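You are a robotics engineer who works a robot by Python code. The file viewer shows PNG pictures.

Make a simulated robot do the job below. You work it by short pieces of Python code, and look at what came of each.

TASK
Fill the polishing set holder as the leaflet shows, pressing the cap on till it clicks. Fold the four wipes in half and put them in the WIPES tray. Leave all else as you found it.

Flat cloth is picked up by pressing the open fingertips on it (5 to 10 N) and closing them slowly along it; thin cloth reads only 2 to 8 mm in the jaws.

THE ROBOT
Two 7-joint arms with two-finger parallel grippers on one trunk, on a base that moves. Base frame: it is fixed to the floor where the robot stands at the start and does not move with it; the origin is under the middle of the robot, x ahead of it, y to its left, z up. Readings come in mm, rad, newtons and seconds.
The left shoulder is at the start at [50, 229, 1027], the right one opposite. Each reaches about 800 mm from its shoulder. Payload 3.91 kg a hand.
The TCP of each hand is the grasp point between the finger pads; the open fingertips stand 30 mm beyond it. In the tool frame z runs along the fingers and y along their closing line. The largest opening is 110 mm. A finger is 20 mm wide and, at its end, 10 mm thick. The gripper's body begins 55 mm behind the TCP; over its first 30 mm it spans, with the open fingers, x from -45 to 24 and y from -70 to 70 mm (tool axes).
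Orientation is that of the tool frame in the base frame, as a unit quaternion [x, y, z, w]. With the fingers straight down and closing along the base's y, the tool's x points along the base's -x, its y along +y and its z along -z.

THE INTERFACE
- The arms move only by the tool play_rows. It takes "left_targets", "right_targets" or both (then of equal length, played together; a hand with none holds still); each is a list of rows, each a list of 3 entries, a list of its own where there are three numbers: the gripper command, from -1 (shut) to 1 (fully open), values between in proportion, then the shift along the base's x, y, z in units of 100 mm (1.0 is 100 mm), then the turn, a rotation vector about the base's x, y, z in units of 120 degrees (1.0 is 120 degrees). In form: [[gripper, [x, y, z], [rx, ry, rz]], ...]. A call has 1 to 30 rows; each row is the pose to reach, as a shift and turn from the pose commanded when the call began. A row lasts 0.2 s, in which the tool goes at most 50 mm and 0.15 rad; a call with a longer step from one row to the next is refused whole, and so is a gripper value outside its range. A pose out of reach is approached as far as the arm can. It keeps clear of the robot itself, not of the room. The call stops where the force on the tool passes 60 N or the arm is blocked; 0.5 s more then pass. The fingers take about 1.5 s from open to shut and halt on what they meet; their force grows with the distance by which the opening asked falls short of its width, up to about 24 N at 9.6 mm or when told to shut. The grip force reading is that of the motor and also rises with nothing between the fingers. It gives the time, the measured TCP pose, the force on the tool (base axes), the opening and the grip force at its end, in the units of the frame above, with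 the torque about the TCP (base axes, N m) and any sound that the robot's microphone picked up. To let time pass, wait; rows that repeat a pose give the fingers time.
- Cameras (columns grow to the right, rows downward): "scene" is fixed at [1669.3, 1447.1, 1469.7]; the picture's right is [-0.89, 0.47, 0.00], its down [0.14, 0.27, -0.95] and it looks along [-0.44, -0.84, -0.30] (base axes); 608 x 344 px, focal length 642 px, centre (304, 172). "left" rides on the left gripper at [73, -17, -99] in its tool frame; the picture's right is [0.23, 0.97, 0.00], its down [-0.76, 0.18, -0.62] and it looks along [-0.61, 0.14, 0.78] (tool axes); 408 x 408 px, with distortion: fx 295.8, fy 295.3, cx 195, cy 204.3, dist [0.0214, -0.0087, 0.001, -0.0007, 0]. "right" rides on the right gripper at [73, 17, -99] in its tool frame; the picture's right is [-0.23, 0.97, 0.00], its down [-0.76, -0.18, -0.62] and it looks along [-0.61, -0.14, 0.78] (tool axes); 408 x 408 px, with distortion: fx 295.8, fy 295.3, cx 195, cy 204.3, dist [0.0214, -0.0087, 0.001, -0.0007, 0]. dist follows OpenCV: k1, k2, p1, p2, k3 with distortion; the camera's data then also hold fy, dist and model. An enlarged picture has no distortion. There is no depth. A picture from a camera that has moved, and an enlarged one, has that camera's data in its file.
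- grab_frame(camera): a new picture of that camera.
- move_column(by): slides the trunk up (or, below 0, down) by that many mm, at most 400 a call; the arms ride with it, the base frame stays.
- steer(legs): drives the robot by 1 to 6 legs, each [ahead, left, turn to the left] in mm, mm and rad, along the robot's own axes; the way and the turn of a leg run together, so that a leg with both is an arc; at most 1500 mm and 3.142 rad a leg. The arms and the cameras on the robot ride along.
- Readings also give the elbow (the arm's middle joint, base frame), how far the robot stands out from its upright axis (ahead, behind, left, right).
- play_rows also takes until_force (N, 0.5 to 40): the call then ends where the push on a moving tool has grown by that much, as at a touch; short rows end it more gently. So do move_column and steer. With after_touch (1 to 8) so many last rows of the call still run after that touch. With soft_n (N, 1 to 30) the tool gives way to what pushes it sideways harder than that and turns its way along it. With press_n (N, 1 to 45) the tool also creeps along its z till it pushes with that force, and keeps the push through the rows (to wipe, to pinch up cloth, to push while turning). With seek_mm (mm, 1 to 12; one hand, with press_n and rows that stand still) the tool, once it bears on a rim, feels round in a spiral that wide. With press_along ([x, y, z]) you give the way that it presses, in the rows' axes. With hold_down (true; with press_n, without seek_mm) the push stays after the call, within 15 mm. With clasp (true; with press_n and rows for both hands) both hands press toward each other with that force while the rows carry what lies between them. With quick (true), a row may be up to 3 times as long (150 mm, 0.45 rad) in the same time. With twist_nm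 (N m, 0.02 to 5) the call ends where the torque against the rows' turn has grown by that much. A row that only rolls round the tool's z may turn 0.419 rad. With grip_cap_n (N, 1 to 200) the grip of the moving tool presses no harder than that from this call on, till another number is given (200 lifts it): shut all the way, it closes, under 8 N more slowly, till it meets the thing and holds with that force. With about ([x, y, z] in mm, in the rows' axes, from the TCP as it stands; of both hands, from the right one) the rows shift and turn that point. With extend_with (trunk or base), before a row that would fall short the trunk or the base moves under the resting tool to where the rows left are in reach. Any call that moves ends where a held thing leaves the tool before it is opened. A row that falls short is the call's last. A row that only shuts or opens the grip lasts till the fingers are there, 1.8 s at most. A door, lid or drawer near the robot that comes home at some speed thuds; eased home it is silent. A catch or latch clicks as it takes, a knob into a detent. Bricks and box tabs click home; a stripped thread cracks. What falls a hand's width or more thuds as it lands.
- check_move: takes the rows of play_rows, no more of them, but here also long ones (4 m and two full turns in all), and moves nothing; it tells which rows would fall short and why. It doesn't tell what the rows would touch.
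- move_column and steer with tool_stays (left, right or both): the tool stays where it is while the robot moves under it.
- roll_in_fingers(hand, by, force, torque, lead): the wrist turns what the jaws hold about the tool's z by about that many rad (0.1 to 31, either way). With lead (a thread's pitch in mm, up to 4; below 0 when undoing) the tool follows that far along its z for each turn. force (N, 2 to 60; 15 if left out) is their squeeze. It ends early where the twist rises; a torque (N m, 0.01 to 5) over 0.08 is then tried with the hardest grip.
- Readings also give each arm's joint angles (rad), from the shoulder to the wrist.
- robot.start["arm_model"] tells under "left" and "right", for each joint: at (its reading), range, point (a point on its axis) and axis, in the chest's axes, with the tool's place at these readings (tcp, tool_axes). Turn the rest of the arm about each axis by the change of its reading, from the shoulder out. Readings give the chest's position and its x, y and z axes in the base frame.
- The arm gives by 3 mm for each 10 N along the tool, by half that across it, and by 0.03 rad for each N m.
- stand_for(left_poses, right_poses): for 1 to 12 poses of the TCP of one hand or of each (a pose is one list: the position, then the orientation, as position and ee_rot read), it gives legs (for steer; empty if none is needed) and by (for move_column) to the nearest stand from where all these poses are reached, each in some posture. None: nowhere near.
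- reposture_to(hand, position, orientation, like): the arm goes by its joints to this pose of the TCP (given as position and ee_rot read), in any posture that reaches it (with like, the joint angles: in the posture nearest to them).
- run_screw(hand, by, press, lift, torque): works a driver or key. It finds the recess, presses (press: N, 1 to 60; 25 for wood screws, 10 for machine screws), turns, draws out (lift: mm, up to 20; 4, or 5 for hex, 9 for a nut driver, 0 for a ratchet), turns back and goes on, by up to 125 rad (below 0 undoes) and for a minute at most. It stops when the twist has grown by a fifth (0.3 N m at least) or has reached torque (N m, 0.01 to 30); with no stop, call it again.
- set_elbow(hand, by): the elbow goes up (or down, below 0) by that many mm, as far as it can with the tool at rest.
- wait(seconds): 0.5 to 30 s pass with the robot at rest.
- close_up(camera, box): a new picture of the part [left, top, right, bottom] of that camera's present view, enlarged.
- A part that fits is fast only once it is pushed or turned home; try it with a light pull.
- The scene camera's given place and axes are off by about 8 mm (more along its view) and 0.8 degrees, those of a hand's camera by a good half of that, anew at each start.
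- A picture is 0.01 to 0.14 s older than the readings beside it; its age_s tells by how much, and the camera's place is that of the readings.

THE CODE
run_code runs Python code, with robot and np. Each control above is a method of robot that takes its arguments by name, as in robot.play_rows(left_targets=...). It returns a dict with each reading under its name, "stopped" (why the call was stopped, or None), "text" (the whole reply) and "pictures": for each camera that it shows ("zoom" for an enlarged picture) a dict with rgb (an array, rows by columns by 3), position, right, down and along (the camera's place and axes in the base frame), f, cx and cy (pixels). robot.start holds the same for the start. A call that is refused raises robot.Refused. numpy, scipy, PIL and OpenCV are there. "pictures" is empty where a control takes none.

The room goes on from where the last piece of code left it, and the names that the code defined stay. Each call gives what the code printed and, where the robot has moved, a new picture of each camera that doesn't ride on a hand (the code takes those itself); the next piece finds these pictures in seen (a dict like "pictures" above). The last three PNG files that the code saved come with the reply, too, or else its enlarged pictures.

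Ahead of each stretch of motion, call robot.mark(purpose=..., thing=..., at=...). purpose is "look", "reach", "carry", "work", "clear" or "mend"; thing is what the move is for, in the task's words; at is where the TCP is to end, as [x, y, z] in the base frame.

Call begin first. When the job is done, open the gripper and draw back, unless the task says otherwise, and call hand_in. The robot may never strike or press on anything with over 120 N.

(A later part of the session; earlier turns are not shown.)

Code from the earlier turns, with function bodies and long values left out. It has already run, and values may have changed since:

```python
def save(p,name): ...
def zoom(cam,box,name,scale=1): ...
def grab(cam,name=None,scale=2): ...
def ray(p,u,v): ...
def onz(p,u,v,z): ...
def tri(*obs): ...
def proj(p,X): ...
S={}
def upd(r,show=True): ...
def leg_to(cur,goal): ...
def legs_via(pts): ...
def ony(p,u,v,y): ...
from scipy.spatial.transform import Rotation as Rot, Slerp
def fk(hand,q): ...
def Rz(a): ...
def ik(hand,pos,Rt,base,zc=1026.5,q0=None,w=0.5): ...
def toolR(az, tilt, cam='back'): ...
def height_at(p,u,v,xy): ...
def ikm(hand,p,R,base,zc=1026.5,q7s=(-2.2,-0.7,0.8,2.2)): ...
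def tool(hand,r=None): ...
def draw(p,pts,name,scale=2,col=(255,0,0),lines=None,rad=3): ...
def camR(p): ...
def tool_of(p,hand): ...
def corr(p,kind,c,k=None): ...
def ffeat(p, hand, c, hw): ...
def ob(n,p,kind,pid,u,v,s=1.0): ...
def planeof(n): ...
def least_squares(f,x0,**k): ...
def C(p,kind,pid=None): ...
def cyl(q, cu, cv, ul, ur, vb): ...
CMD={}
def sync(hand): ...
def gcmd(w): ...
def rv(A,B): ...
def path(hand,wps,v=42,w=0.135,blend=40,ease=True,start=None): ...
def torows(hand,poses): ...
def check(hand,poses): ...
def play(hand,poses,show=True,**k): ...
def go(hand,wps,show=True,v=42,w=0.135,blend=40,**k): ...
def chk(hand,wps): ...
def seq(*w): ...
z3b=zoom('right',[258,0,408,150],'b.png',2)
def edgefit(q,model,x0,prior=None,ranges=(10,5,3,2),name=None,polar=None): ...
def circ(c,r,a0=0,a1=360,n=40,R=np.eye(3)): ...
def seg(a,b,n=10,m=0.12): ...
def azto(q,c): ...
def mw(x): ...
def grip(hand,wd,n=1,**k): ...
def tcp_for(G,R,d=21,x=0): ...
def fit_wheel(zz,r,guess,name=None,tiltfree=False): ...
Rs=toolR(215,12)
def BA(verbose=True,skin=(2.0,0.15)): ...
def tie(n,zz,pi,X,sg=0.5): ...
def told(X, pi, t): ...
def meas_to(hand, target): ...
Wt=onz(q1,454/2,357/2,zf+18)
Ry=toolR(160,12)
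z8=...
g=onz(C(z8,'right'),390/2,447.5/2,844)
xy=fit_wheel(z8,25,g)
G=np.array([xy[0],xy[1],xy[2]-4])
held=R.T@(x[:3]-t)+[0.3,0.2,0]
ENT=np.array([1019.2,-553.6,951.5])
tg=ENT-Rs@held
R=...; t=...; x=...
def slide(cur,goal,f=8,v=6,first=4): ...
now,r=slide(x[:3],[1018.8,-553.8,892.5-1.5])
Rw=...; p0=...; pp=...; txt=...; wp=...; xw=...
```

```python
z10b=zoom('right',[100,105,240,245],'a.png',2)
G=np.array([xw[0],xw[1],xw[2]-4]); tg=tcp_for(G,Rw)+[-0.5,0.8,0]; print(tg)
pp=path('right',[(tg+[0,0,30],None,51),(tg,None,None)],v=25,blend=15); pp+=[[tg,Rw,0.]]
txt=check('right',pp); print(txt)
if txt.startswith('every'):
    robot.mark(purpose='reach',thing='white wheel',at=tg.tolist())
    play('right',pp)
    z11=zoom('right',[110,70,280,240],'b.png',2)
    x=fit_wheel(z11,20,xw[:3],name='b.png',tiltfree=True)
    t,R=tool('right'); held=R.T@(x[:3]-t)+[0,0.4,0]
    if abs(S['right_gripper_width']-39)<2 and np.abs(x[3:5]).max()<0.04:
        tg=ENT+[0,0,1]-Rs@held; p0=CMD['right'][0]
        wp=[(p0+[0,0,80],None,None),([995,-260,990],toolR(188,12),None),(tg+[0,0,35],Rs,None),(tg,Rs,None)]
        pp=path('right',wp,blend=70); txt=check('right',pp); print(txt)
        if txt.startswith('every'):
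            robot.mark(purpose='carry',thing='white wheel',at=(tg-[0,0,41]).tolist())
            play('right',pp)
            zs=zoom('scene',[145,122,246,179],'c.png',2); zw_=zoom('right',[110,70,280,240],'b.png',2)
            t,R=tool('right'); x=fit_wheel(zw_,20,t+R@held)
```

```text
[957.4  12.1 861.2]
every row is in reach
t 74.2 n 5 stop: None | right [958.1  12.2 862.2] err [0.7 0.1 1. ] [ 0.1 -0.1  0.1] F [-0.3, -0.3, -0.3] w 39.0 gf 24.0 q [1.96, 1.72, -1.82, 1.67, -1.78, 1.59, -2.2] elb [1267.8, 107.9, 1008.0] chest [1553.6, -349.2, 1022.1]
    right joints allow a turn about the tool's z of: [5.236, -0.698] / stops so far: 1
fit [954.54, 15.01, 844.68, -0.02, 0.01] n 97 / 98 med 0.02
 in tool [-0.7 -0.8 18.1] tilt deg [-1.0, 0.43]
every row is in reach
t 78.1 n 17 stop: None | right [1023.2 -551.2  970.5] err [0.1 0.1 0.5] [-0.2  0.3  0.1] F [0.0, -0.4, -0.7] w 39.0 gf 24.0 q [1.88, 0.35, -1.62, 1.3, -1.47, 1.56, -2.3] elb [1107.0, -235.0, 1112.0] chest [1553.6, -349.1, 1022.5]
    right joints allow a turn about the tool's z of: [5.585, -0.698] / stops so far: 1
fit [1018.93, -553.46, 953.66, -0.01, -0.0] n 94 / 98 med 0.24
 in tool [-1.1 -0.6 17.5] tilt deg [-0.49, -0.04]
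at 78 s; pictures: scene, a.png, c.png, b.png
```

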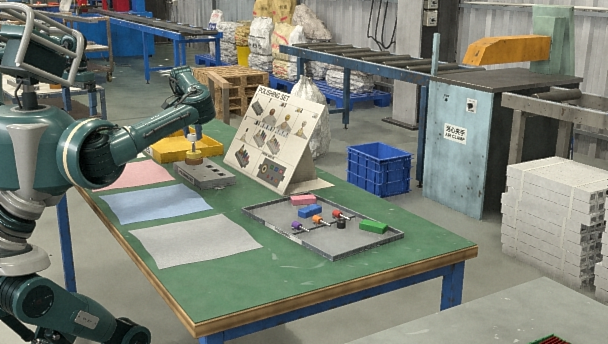

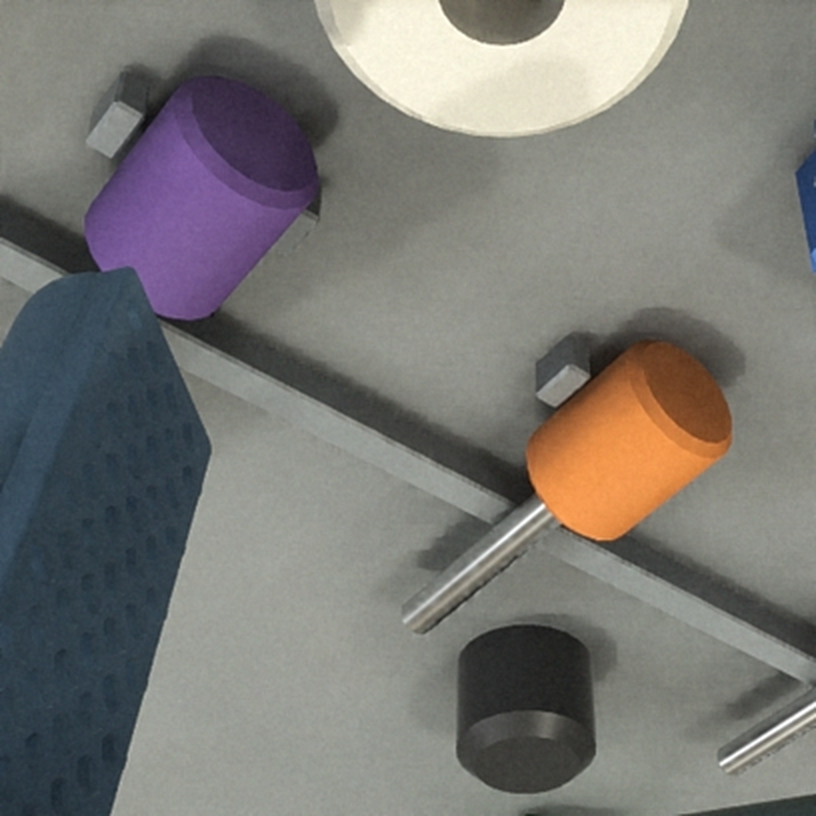

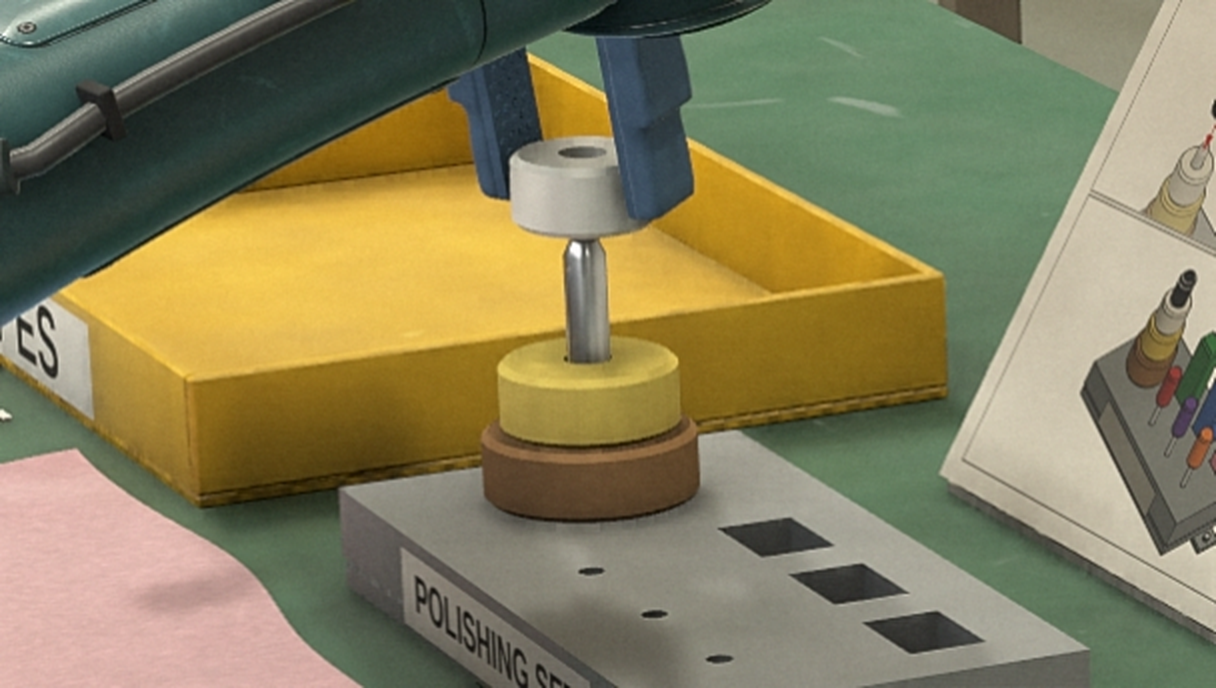

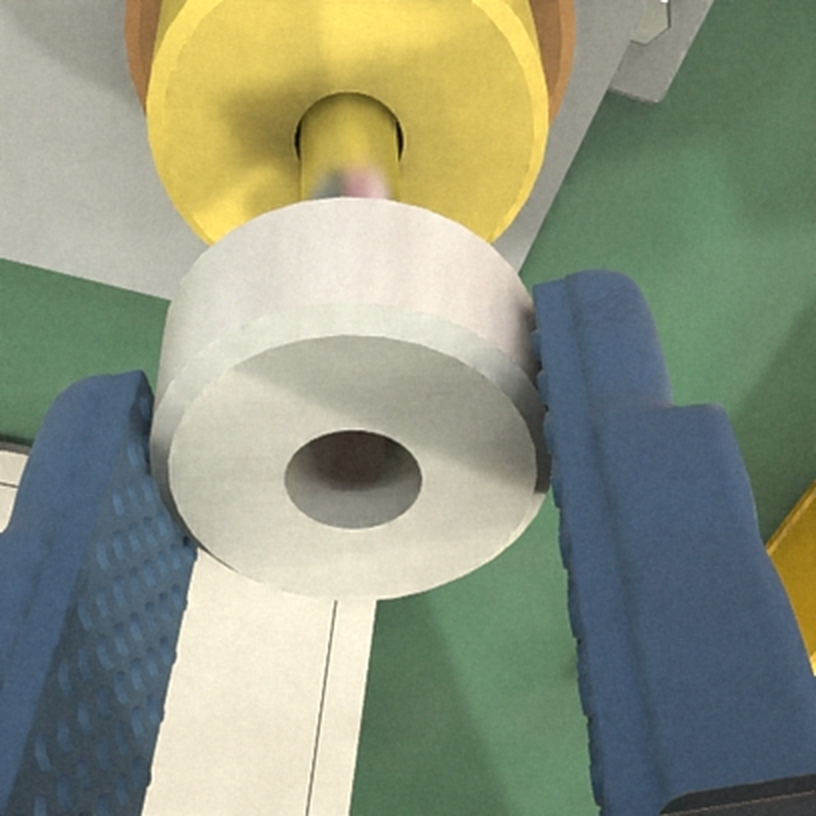

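```python
now,r=slide(x[:3],[1019.0,-553.9,912.5-1.5]); print(now)
zs=zoom('scene',[145,130,246,187],'c.png',2); z12=zoom('right',[110,70,280,240],'b.png',2)
q=C(z3b,'right'); f0=825.3
capc=onz(q,456/2,447/2,f0+20); 
ot=[onz(q,340/2,190/2,f0+11),onz(q,510/2,5/2,f0+11)]; rt=[onz(q,666/2,506/2,f0+11),onz(q,816/2,393/2,f0+11)]
rl=[onz(q,545/2,12/2,f0+8),onz(q,816/2,335/2,f0+8)]; rl2=[onz(q,613/2,0,f0+8),onz(q,816/2,240/2,f0+8)]
print(capc,ot,rt,rl,rl2)
def clear(az,op):
    f=np.array([np.cos(np.radians(az)),np.sin(np.radians(az))]); c=np.array([-f[1],f[0]]); out=[]
    for a,b,rad in((ot[0],ot[1],3),(rt[0],rt[1],3),(rl[0],rl[1],0)):
        P_=np.linspace(a[:2],b[:2],60)-capc[:2]
        du=np.maximum(np.abs(P_@f)-10.5,0); dv=np.maximum(np.abs(P_@c)-(op/2+10),0); out.append(np.hypot(du,dv).min()-rad)
    return np.array(out)
for az in range(100,175,10): print(az,clear(az,34))
```

```text
t 80.3 n 9 stop: None | right [1023.4 -551.8  931.7] err [ 0.3 -0.   4.3] [-0.   0.6 -0. ] F [-0.3, 0.1, 6.5] w 39.0 gf 24.6 q [1.82, 0.37, -1.65, 1.35, -1.52, 1.5, -2.26] elb [1101.9, -232.9, 1093.8] chest [1553.8, -348.9, 1022.8]
    right joints allow a turn about the tool's z of: [5.236, -0.698] / stops so far: 1
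[1019.1 -554.1  914.9]
[843.5 108.2 845.3] [array([876.1, 104.1, 836.3]), array([880.2,  83. , 836.3])] [array([807.5,  91.8, 836.3]), array([809.8,  72.8, 836.3])] [array([875.1,  80.2, 833.3]), array([815.3,  69.9, 833.3])] [array([870.9,  74.6, 833.3]), array([827.9,  66.5, 833.3])]
100 [ 1.4  8.3 22.3]
110 [ 2.   9.5 17.8]
120 [ 6.3  9.4 13.7]
130 [10.6  8.1 10.3]
140 [14.1  7.9  7.5]
150 [16.8 10.1  5.5]
160 [18.5 13.1  4.3]
170 [19.3 16.8  4. ]
at 80 s; pictures: scene, c.png, b.png
```

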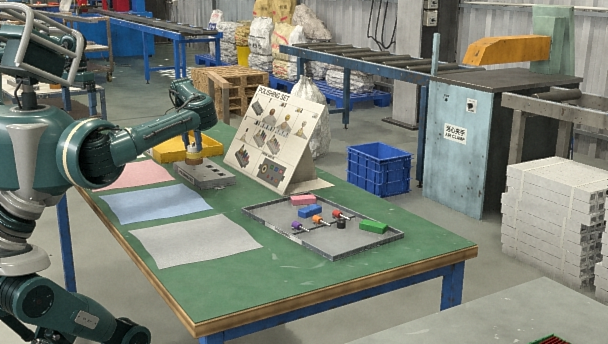

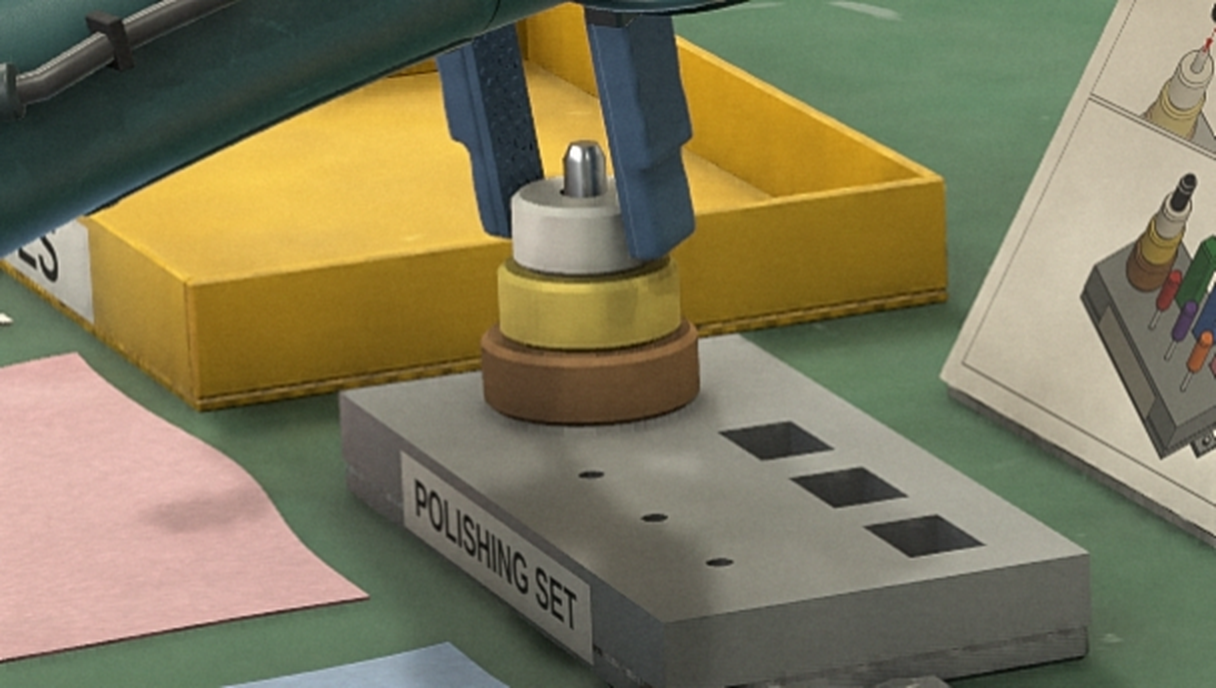

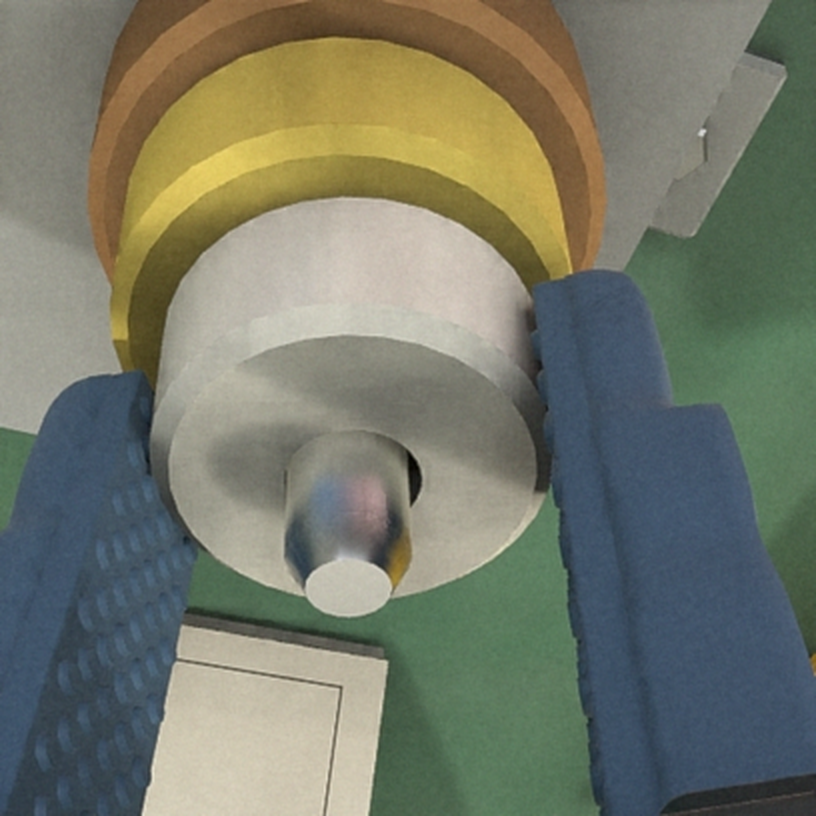

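```python
t,R=tool('right'); q=C(z12,'right')
xw12=fit_wheel(z12,20,now)
o,d=ray(q,348.5/2,587/2)
# tip: on this ray, nearest to the wheel's axis
s_=((xw12[:2]-o[:2])@d[:2])/(d[:2]@d[:2]); TIP=o+d*s_; print('tip told',TIP,'above wheel',TIP[2]-xw12[2])
Rc_=toolR(138,12); p0=CMD['right'][0]
pre=tcp_for(capc+[0,0,-6],Rc_)+[6,-5,55]
wp=[(p0+[0,0,70],None,None),([985,-230,975],toolR(180,12),None),(pre+[25,-45,25],toolR(143,12),36),(pre,Rc_,35)]
pp=path('right',wp,blend=40,start=[p0,CMD['right'][1],54]); txt=check('right',pp+[[pre+[-6,5,-55],Rc_,35]]); print(txt)
if txt.startswith('every'):
    robot.mark(purpose='clear',thing='white wheel',at=(p0+[0,0,60]).tolist())
    grip('right',54.,show=False)
    robot.mark(purpose='reach',thing='cap',at=(pre-[6,-5,55]).tolist())
    play('right',pp)
    pr13=grab('right','a.png')
    u,v=proj(C(pr13,'right'),capc)[0]; z13=zoom('right',[int(u-45),int(v-50),int(u+45),int(v+40)],'b.png',2)
```

```text
fit [1019.4, -554.02, 914.56, -0.01, 0.0] n 86 / 98 med 0.25
 in tool [-0.7 -0.4 17.7] tilt deg [-0.36, 0.02]
tip told [1019.2 -553.4  928.2] above wheel 13.649548238913098
every row is in reach
t 85.6 n 19 stop: None | right [853.1 100.5 915.3] err [0.4 0.2 0.5] [ 0.1 -0.2  0. ] F [-0.1, -0.1, -0.4] w 37.0 gf 0.2 q [1.9, 1.33, -1.73, 0.8, -1.77, 1.58, -2.46] elb [1176.8, 43.0, 1050.9] chest [1553.4, -349.2, 1024.3]
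    right joints allow a turn about the tool's z of: [5.411, -0.524] / stops so far: 1
at 86 s; pictures: scene, a.png, b.png
```

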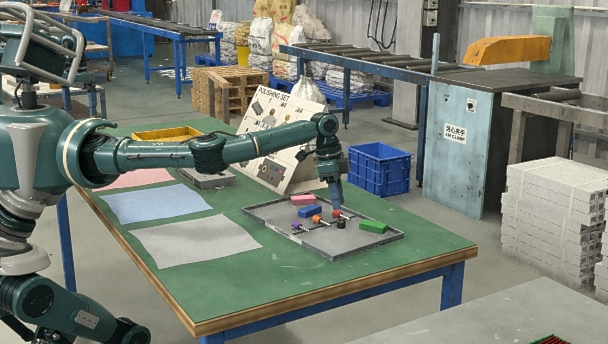

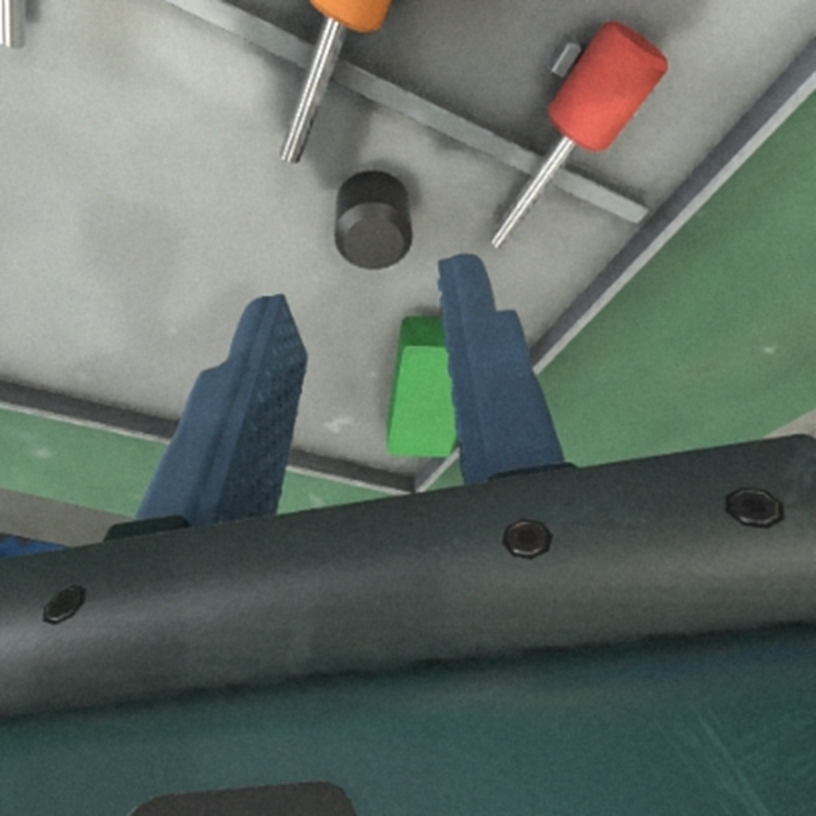

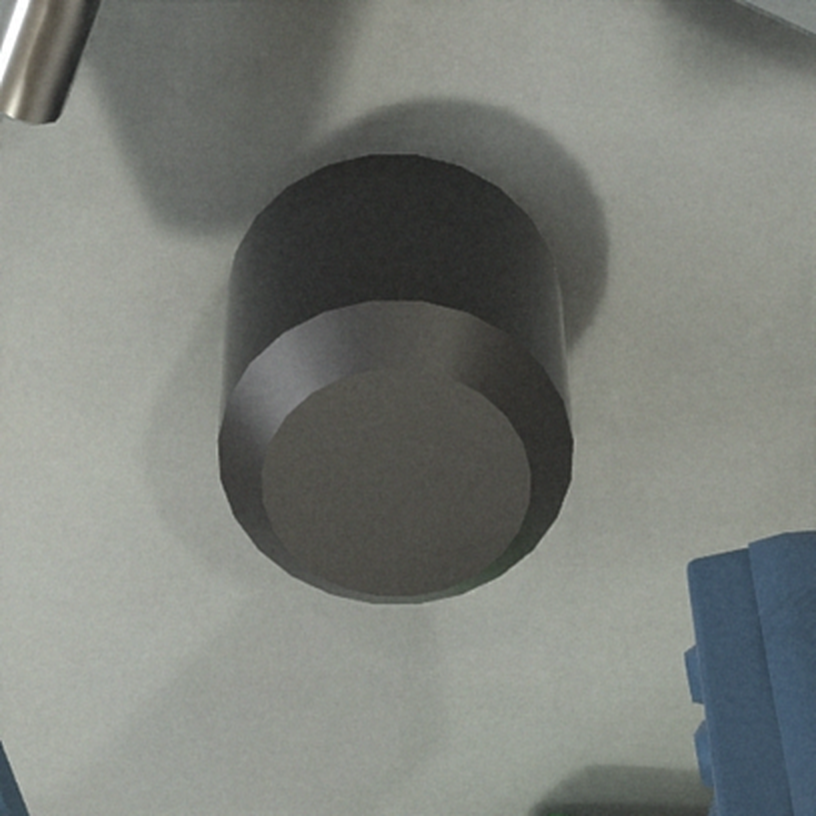

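```python
z13b=zoom('right',[230,0,370,140],'a.png',2)
def fit_cap(zz,guess,name=None,tiltfree=False,free=False):
    q=C(zz,'right'); a=azto(q,guess)
    def m(x):
        c=x[:3]; R=Rot.from_rotvec([x[3],x[4],0]).as_matrix(); u=R[:,2]
        return [circ(c-x[5]*u,11.97,a-85,a+85,24,R),circ(c,x[7],a+60,a+120,8,R),circ(c,x[7],a-120,a-60,8,R),circ(c-x[6]*u,11.97,a-65,a+65,24,R)]+([circ(c-x[5]*u,11.97,a+90,a+270,24,R)] if free else [circ(c,x[7],a+160,a+200,8,R)])
    x=edgefit(q,m,[*guess,0,0,*CAPD],prior=lambda x:np.r_[x[3:5]/(0.05 if tiltfree else 0.002),(x[5:]-CAPD)/(1 if free else 0.01)],name=name,ranges=(8,4,2,2))
    t,R=tool_of(zz,'right'); print(' in tool',R.T@(x[:3]-t),'tilt deg',np.degrees(x[3:5]).round(2).tolist()); return x
CAPD=np.array([3.,20.,9.])
g=onz(C(z13,'right'),397/2,482/2,846.5)
xc=fit_cap(z13,g,name='b.png',free=True)
```

```text
fit [843.23, 110.5, 845.94, -0.01, 0.01, 3.08, 21.18, 8.97] n 86 / 88 med 0.22
 in tool [ 0.5  0.  70.5] tilt deg [-0.4, 0.39]
at 86 s; pictures: a.png, b.png
```

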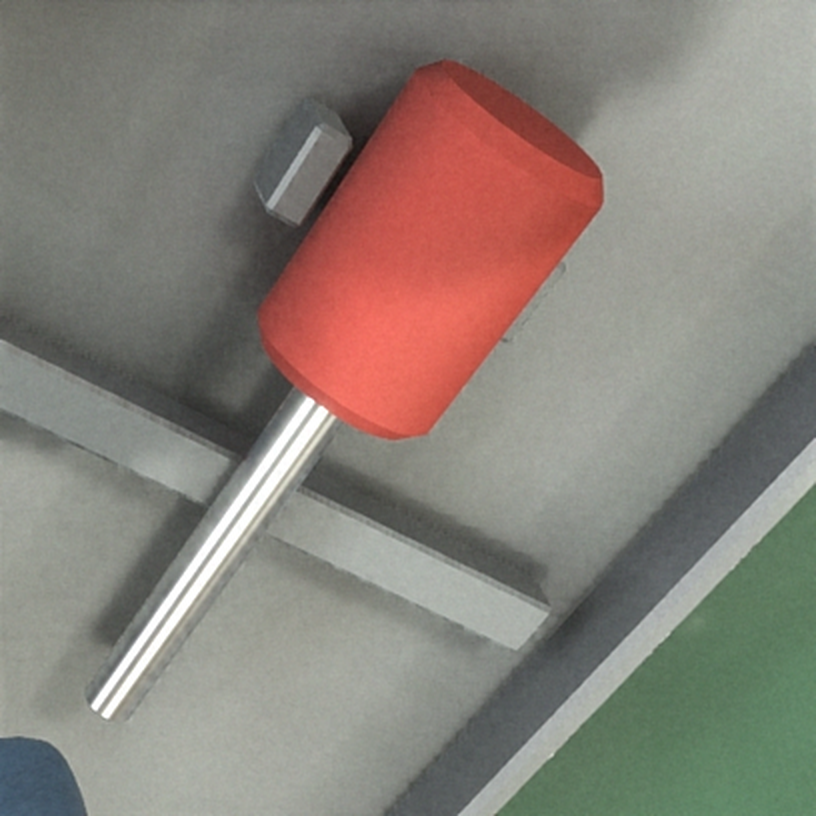

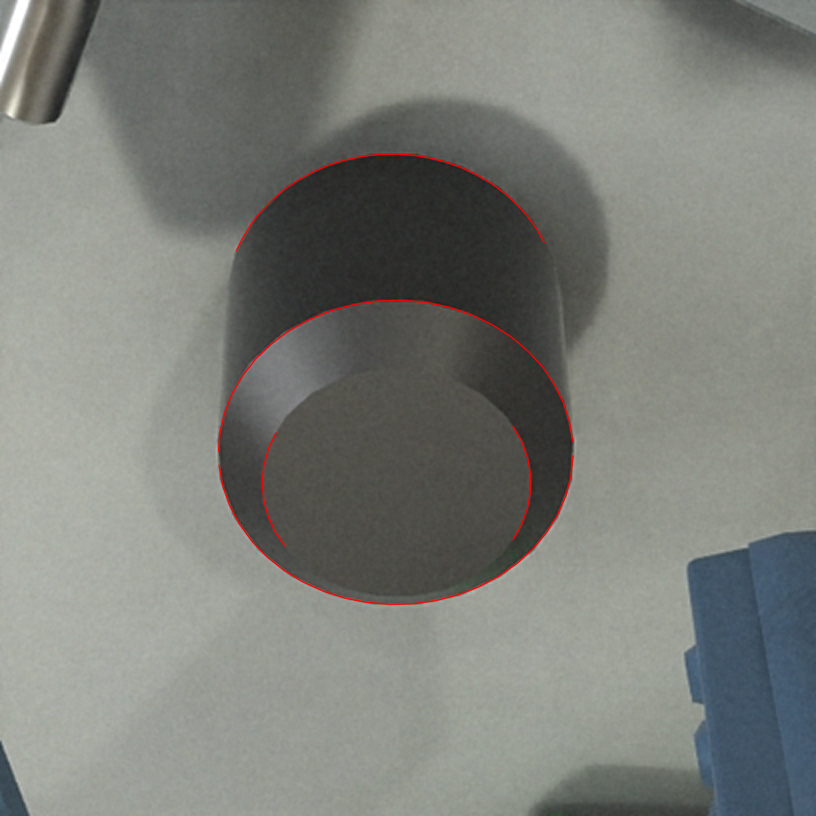

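```python
CAPD=np.array([3.05,21.1,8.97])
G=np.array([xc[0],xc[1],xc[2]-21.1+14.6]); tg=tcp_for(G,Rc_)+[-0.3,0.3,0]; print(tg)
pp=path('right',[(tg+[0,0,30],None,34),(tg,None,None)],v=25,blend=15); pp+=[[tg,Rc_,0.]]
txt=check('right',pp); print(txt)
if txt.startswith('every'):
    robot.mark(purpose='reach',thing='cap',at=tg.tolist())
    play('right',pp)
    z14=zoom('right',[130,95,240,205],'b.png',2)
    x=fit_cap(z14,xc[:3],name='a.png',tiltfree=True)
    t,R=tool('right'); held=R.T@(x[:3]-t)
    if abs(S['right_gripper_width']-23)<2 and np.abs(x[3:5]).max()<0.04:
        tg=np.array([1019.2,-553.5,929+21+6])-Rs@held; p0=CMD['right'][0]
        wp=[(p0+[5,-4,85],None,None),([985,-240,990],toolR(182,12),None),(tg+[0,0,35],Rs,None),(tg,Rs,None)]
        pp=path('right',wp,blend=70); txt=check('right',pp); print(txt)
        if txt.startswith('every'):
            robot.mark(purpose='carry',thing='cap',at=(tg-[0,0,20]).tolist())
            play('right',pp)
            zs=zoom('scene',[145,122,246,179],'c.png',2); z15=zoom('right',[110,50,260,200],'b.png',2)
            t,R=tool('right'); x=fit_cap(z15,t+R@held,tiltfree=True)
```

```text
[846.2 107.9 860. ]
every row is in reach
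t 87.4 n 5 stop: None | right [846.9 107.5 860.9] err [ 0.7 -0.4  0.9] [0.1 0.  0. ] F [-0.4, 0.0, -0.3] w 23.0 gf 23.8 q [1.74, 1.33, -1.74, 0.76, -1.68, 1.44, -2.47] elb [1174.0, 41.1, 1036.9] chest [1553.4, -349.1, 1024.3]
    right joints allow a turn about the tool's z of: [5.411, -0.524] / stops so far: 1
fit [844.24, 109.47, 848.27, 0.03, 0.01, 3.05, 21.1, 8.97] n 32 / 72 med 0.55
 in tool [-0.4  0.9 12.6] tilt deg [1.62, 0.35]
every row is in reach
t 92.6 n 20 stop: None | right [1021.8 -550.3  969. ] err [0.1 1.1 0.4] [0.3 0.1 0.1] F [-0.2, -0.1, -0.9] w 23.0 gf 23.9 q [1.87, 0.35, -1.62, 1.29, -1.47, 1.57, -2.31] elb [1106.8, -236.0, 1110.0] chest [1553.4, -348.9, 1021.9]
    right joints allow a turn about the tool's z of: [5.585, -0.698] / stops so far: 1
fit [1017.2, -552.81, 955.11, -0.0, -0.0, 3.05, 21.1, 8.97] n 60 / 72 med 0.22
 in tool [-1.9 -0.4 14.7] tilt deg [-0.28, -0.19]
at 93 s; pictures: scene, a.png, c.png, b.png
```

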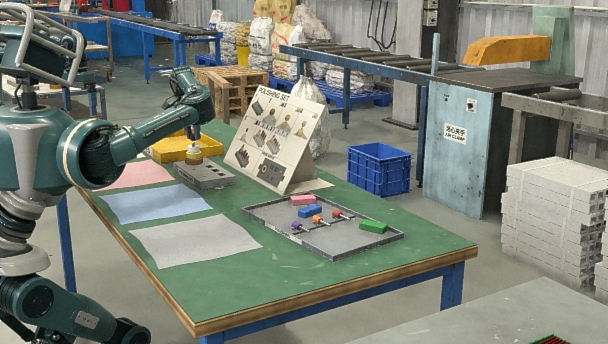

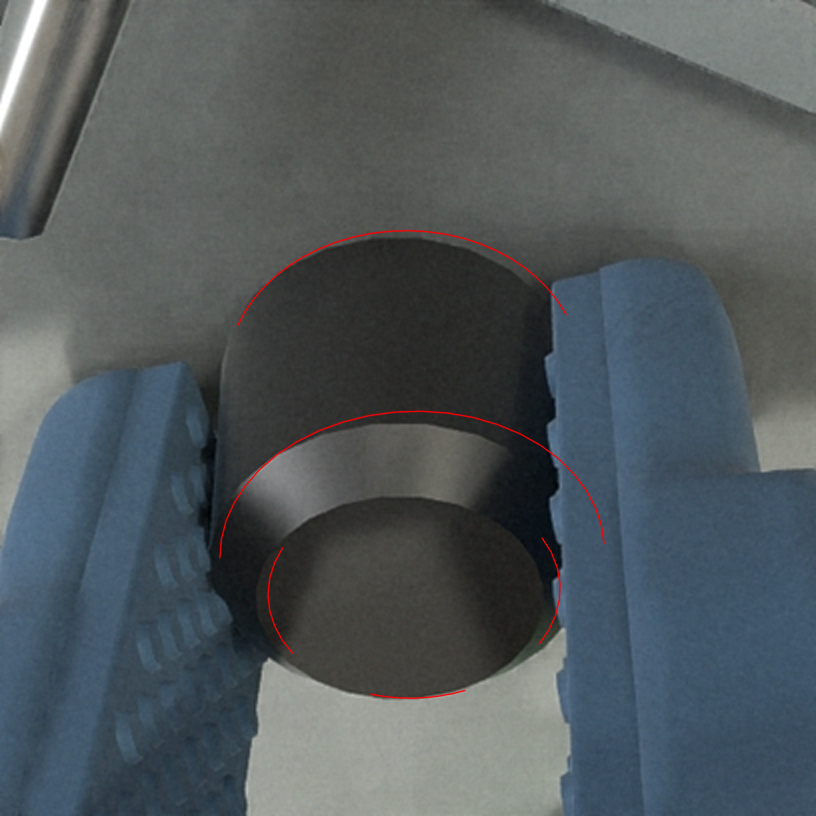

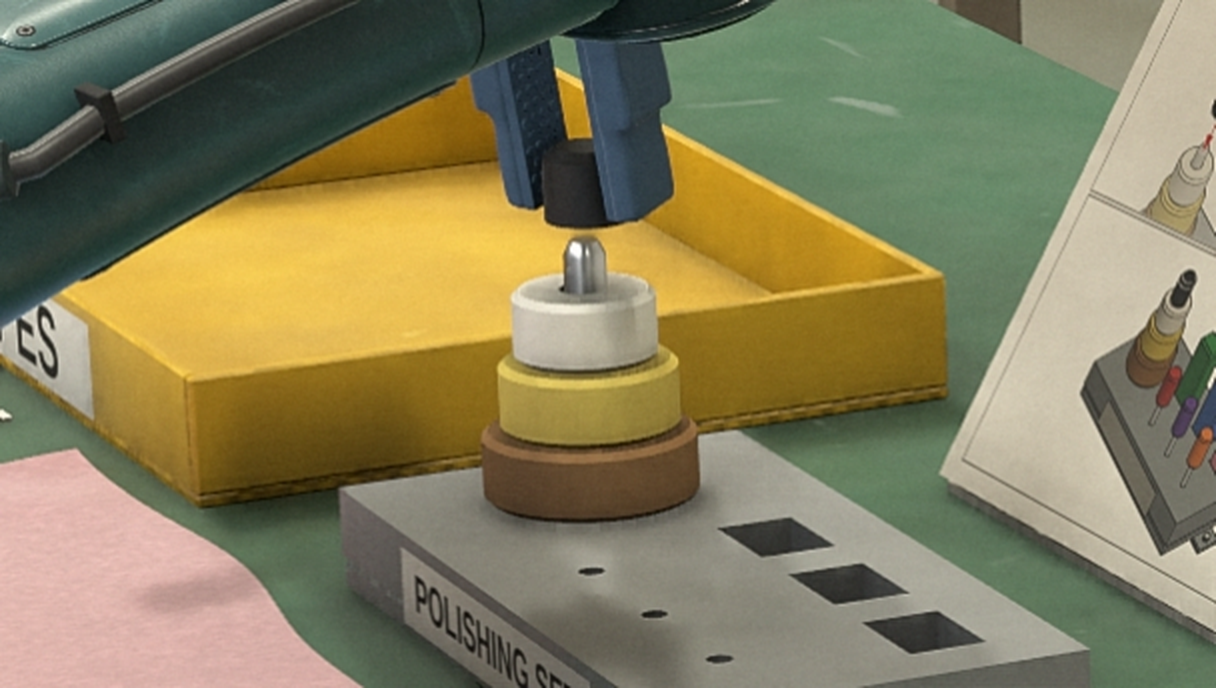

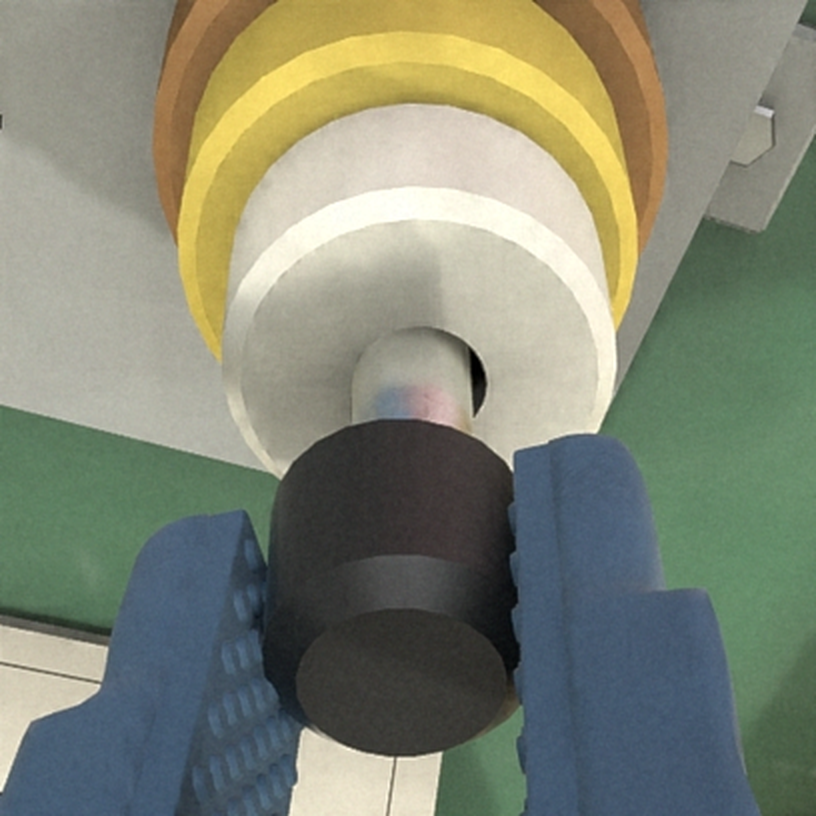

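```python
q=C(z15,'right'); a=azto(q,xw12[:3])
def m(x):
    c=x[:3]; return [circ(c,6.7,a-70,a+70,14),circ(c-[0,0,2.05],19.97,a-90,a+90,24),circ(c,17.95,a-90,a+90,24),circ(c-[0,0,18],19.97,a-55,a+55,20)]
xw15=edgefit(q,m,xw12[:3],ranges=(6,3,2))
x=fit_cap(z15,x[:3],name='a.png',tiltfree=True)
SPX=xw15+(TIP-xw12[:3]); print('tip',SPX,'cap bottom',x[:3]-[0,0,21.1])
draw(q,[],'a.png',lines=m(xw15)+[circ(x[:3],8.97),circ(x[:3]-[0,0,3.05],12),circ(x[:3]-[0,0,21.1],12)])
```

```text
fit [1019.45, -554.56, 914.04] n 81 / 82 med 0.23
fit [1017.2, -552.81, 955.12, -0.01, -0.0, 3.05, 21.1, 8.97] n 61 / 72 med 0.2
 in tool [-1.9 -0.4 14.6] tilt deg [-0.31, -0.2]
tip [1019.2 -553.9  927.7] cap bottom [1017.2 -552.8  934. ]
at 93 s; pictures: a.png
```

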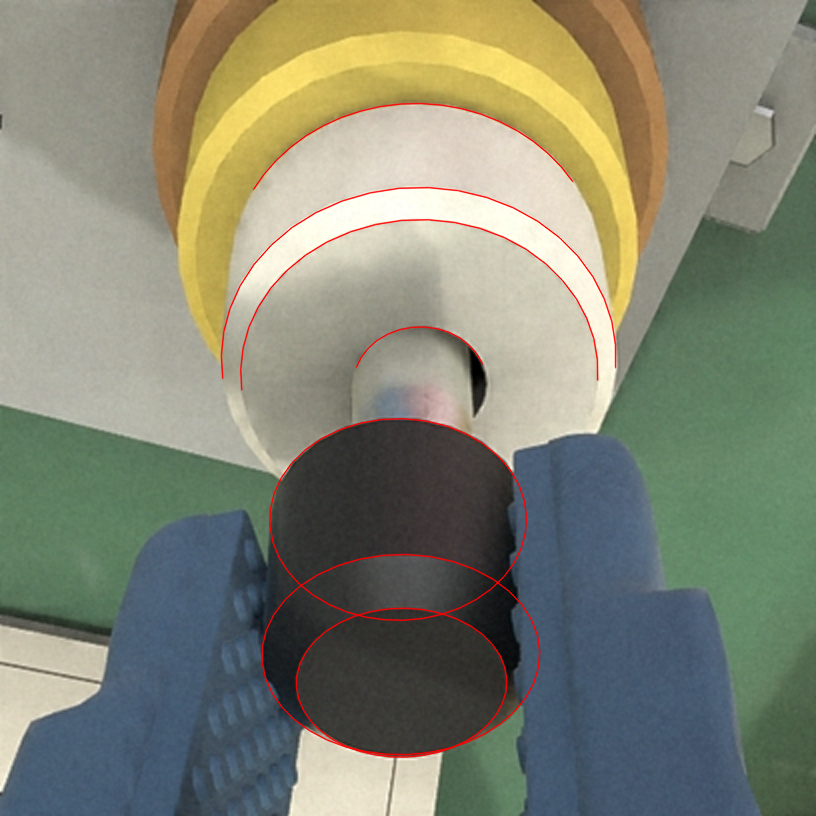

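```python
robot.mark(purpose='work',thing='cap',at=(tool('right')[0]+[1.7,-1,-20]).tolist())
capb=x[:3]-[0,0,21.1]
now,r=slide(capb,[1018.9,-553.8,912],f=8,v=3,first=3); print('cap bottom',now,'wheel top',xw15[2])
zs=zoom('scene',[145,122,246,179],'c.png',2); z16=zoom('right',[110,50,260,200],'b.png',2)
```

```text
t 94.5 n 9 stop: None | right [1023.7 -551.3  950.9] err [0.3 1.1 4.3] [0.2 0.3 0.1] F [-0.4, -0.1, 4.4] w 23.0 gf 24.3 q [1.84, 0.36, -1.63, 1.32, -1.49, 1.54, -2.28] elb [1104.1, -235.0, 1102.0] chest [1553.7, -348.8, 1022.0]
    right joints allow a turn about the tool's z of: [5.236, -0.698] / stops so far: 1
cap bottom [1019.1 -553.8  915.9] wheel top 914.0406945113348
at 95 s; pictures: scene, c.png, b.png
```

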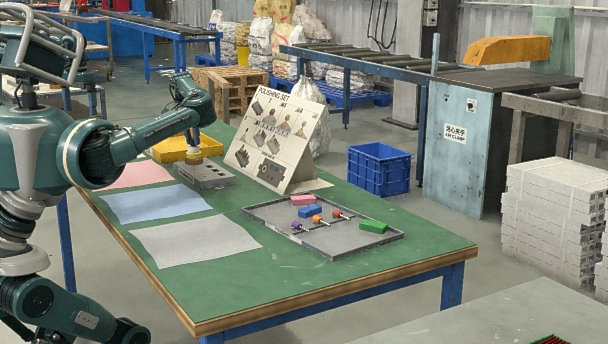

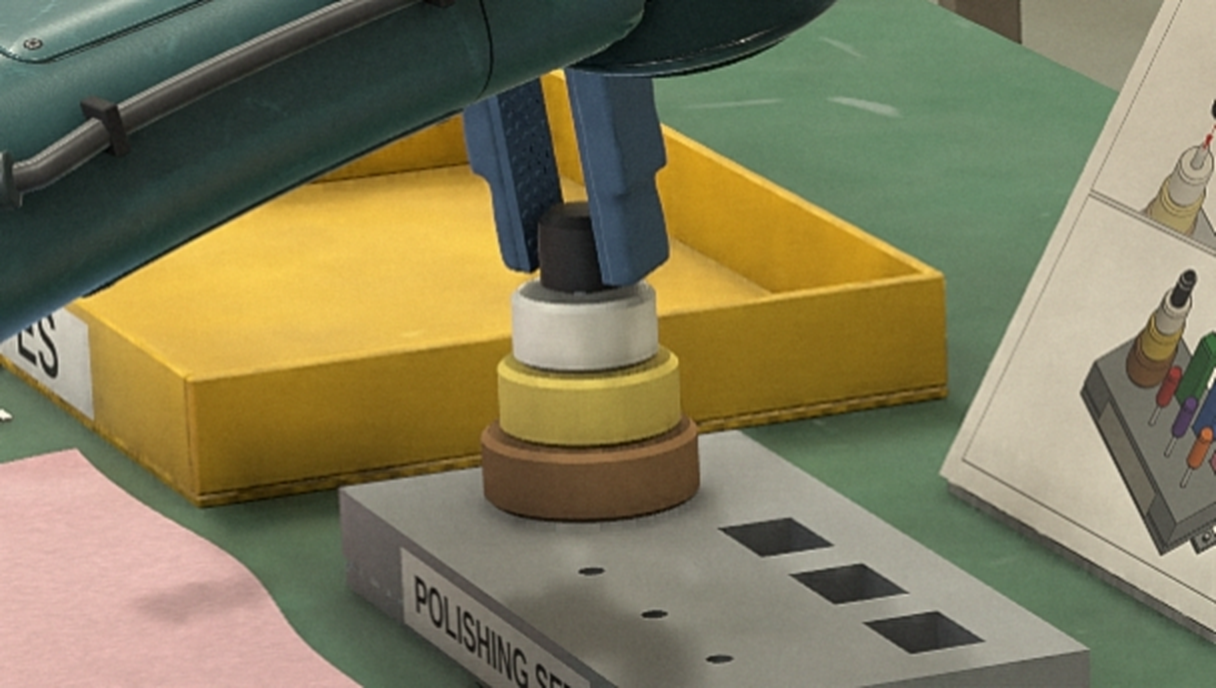

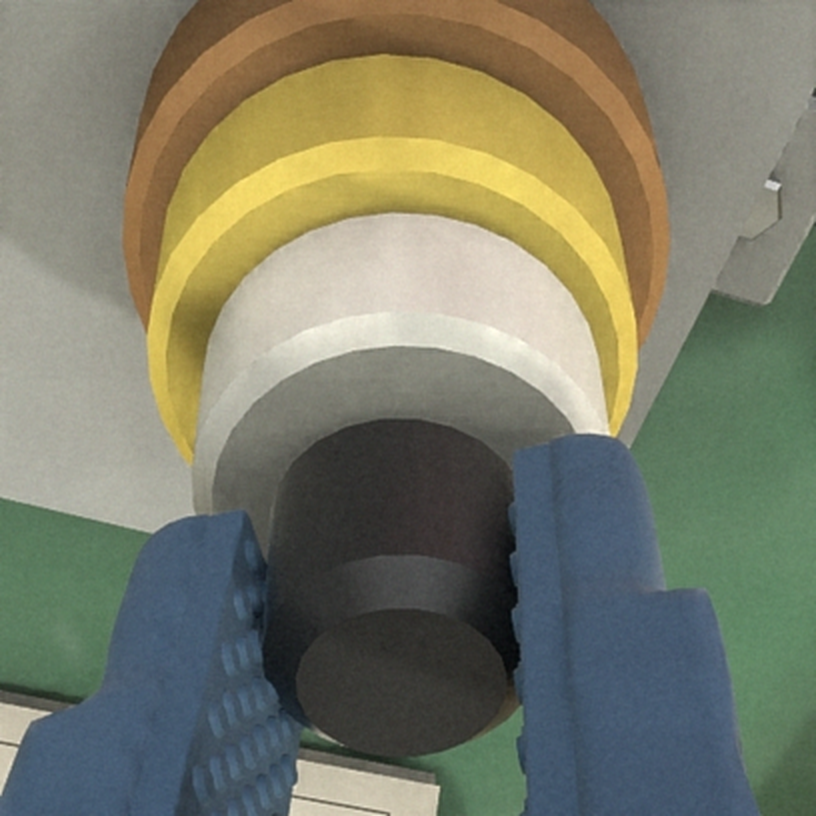

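```python
t0,_=tool('right'); p,R,g=CMD['right']
r=play('right',[[p,R,g]]*8,press_n=24,press_along=[0,0,-1]); print('sank',tool('right')[0]-t0)
zs=zoom('scene',[145,122,246,179],'c.png',2); z17=zoom('right',[110,50,260,200],'b.png',2)
print([k for k in r.keys() if k not in robot.start])
```

```text
t 96.3 n 8 stop: None | right [1023.6 -551.   949.3] err [0.2 1.4 2.7] [-0.5  1.  -0.1] F [-3.1, 2.4, 23.6] w 23.0 gf 23.5 q [1.84, 0.36, -1.63, 1.34, -1.51, 1.52, -2.27] elb [1104.0, -233.0, 1100.1] chest [1554.8, -348.3, 1022.2]
    right joints allow a turn about the tool's z of: [5.236, -0.698] / heard: snap / stops so far: 1
sank [-0.1  0.3 -1.6]
['left_mean force', 'right_mean force', "right joints allow a turn about the tool's z of", 'heard', 'stops so far']
at 96 s; pictures: scene, c.png, b.png
```

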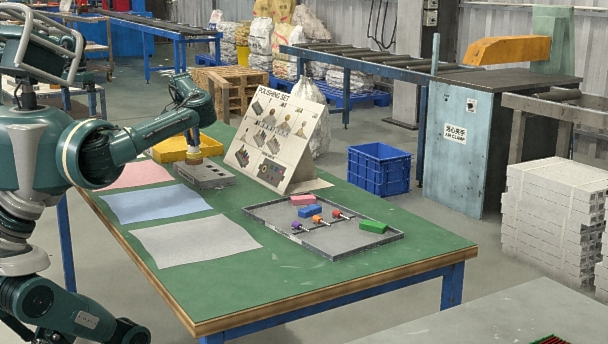

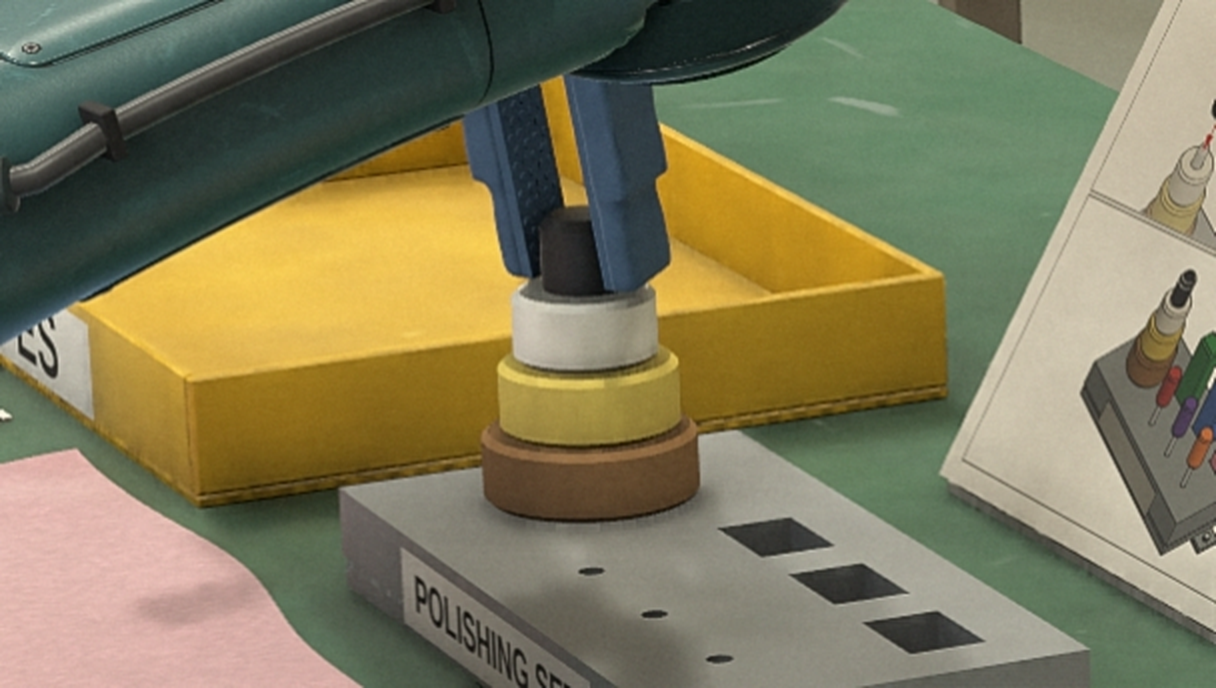

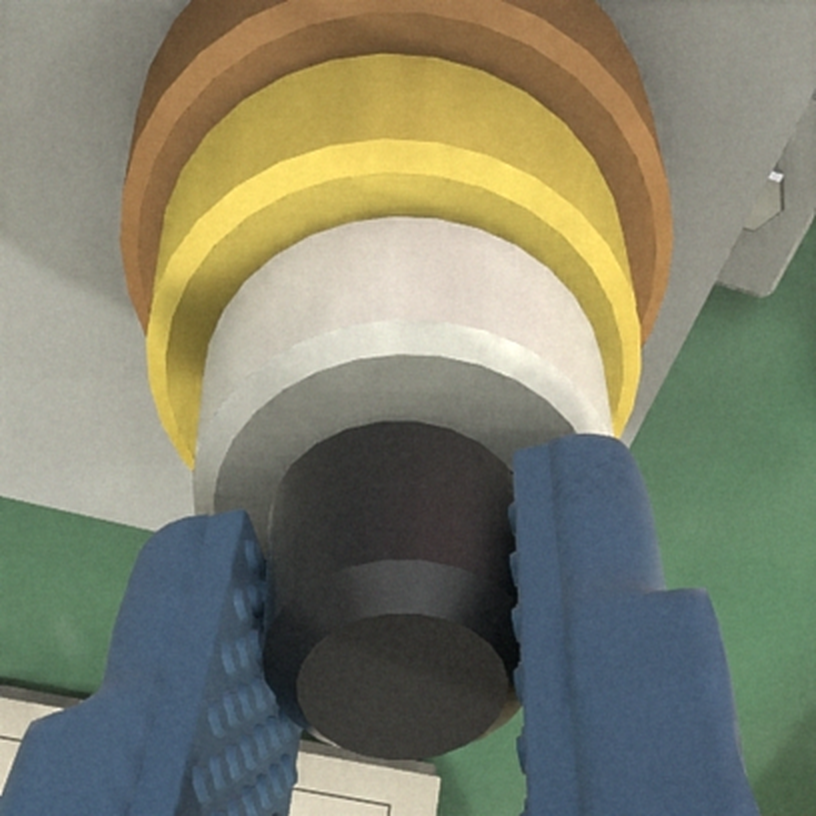

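```python
p,R,g=CMD['right']
r=play('right',[[p+[0,0,0.8],R,g],[p+[0,0,1.6],R,g],[p+[0,0,1.6],R,g]]); print(r.get('right_mean force'))
```

```text
t 97.0 n 3 stop: None | right [1023.6 -551.   949.3] err [ 0.   0.  -1.6] [0.  0.  0.1] F [-2.6, 2.0, 20.4] w 23.0 gf 24.4 q [1.84, 0.36, -1.63, 1.34, -1.51, 1.52, -2.27] elb [1104.0, -233.0, 1100.1] chest [1554.7, -348.4, 1022.1]
    right joints allow a turn about the tool's z of: [5.236, -0.698] / stops so far: 1
None
at 97 s; pictures: scene
```

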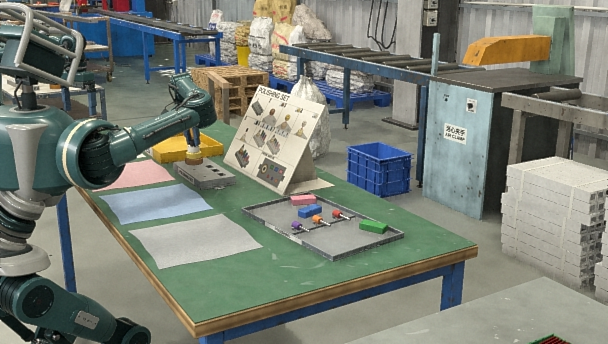

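```python
p,R,g=CMD['right']
r=play('right',[[p+[0,0,d_],R,g] for d_ in(4,8,10.5,11.5,11.5)]); print(r.get('right_mean force'))
zs=zoom('scene',[145,122,246,179],'c.png',2)
```

```text
t 98.2 n 5 stop: None | right [1023.3 -551.1  949.3] err [ -0.3  -0.1 -13.1] [ 0.4 -0.6  0.1] F [-1.3, 0.6, 0.8] w 23.0 gf 24.0 q [1.84, 0.36, -1.63, 1.33, -1.5, 1.53, -2.28] elb [1103.9, -234.0, 1101.0] chest [1553.6, -348.9, 1022.0]
    right joints allow a turn about the tool's z of: [5.236, -0.698] / stops so far: 1
None
at 98 s; pictures: scene, c.png
```

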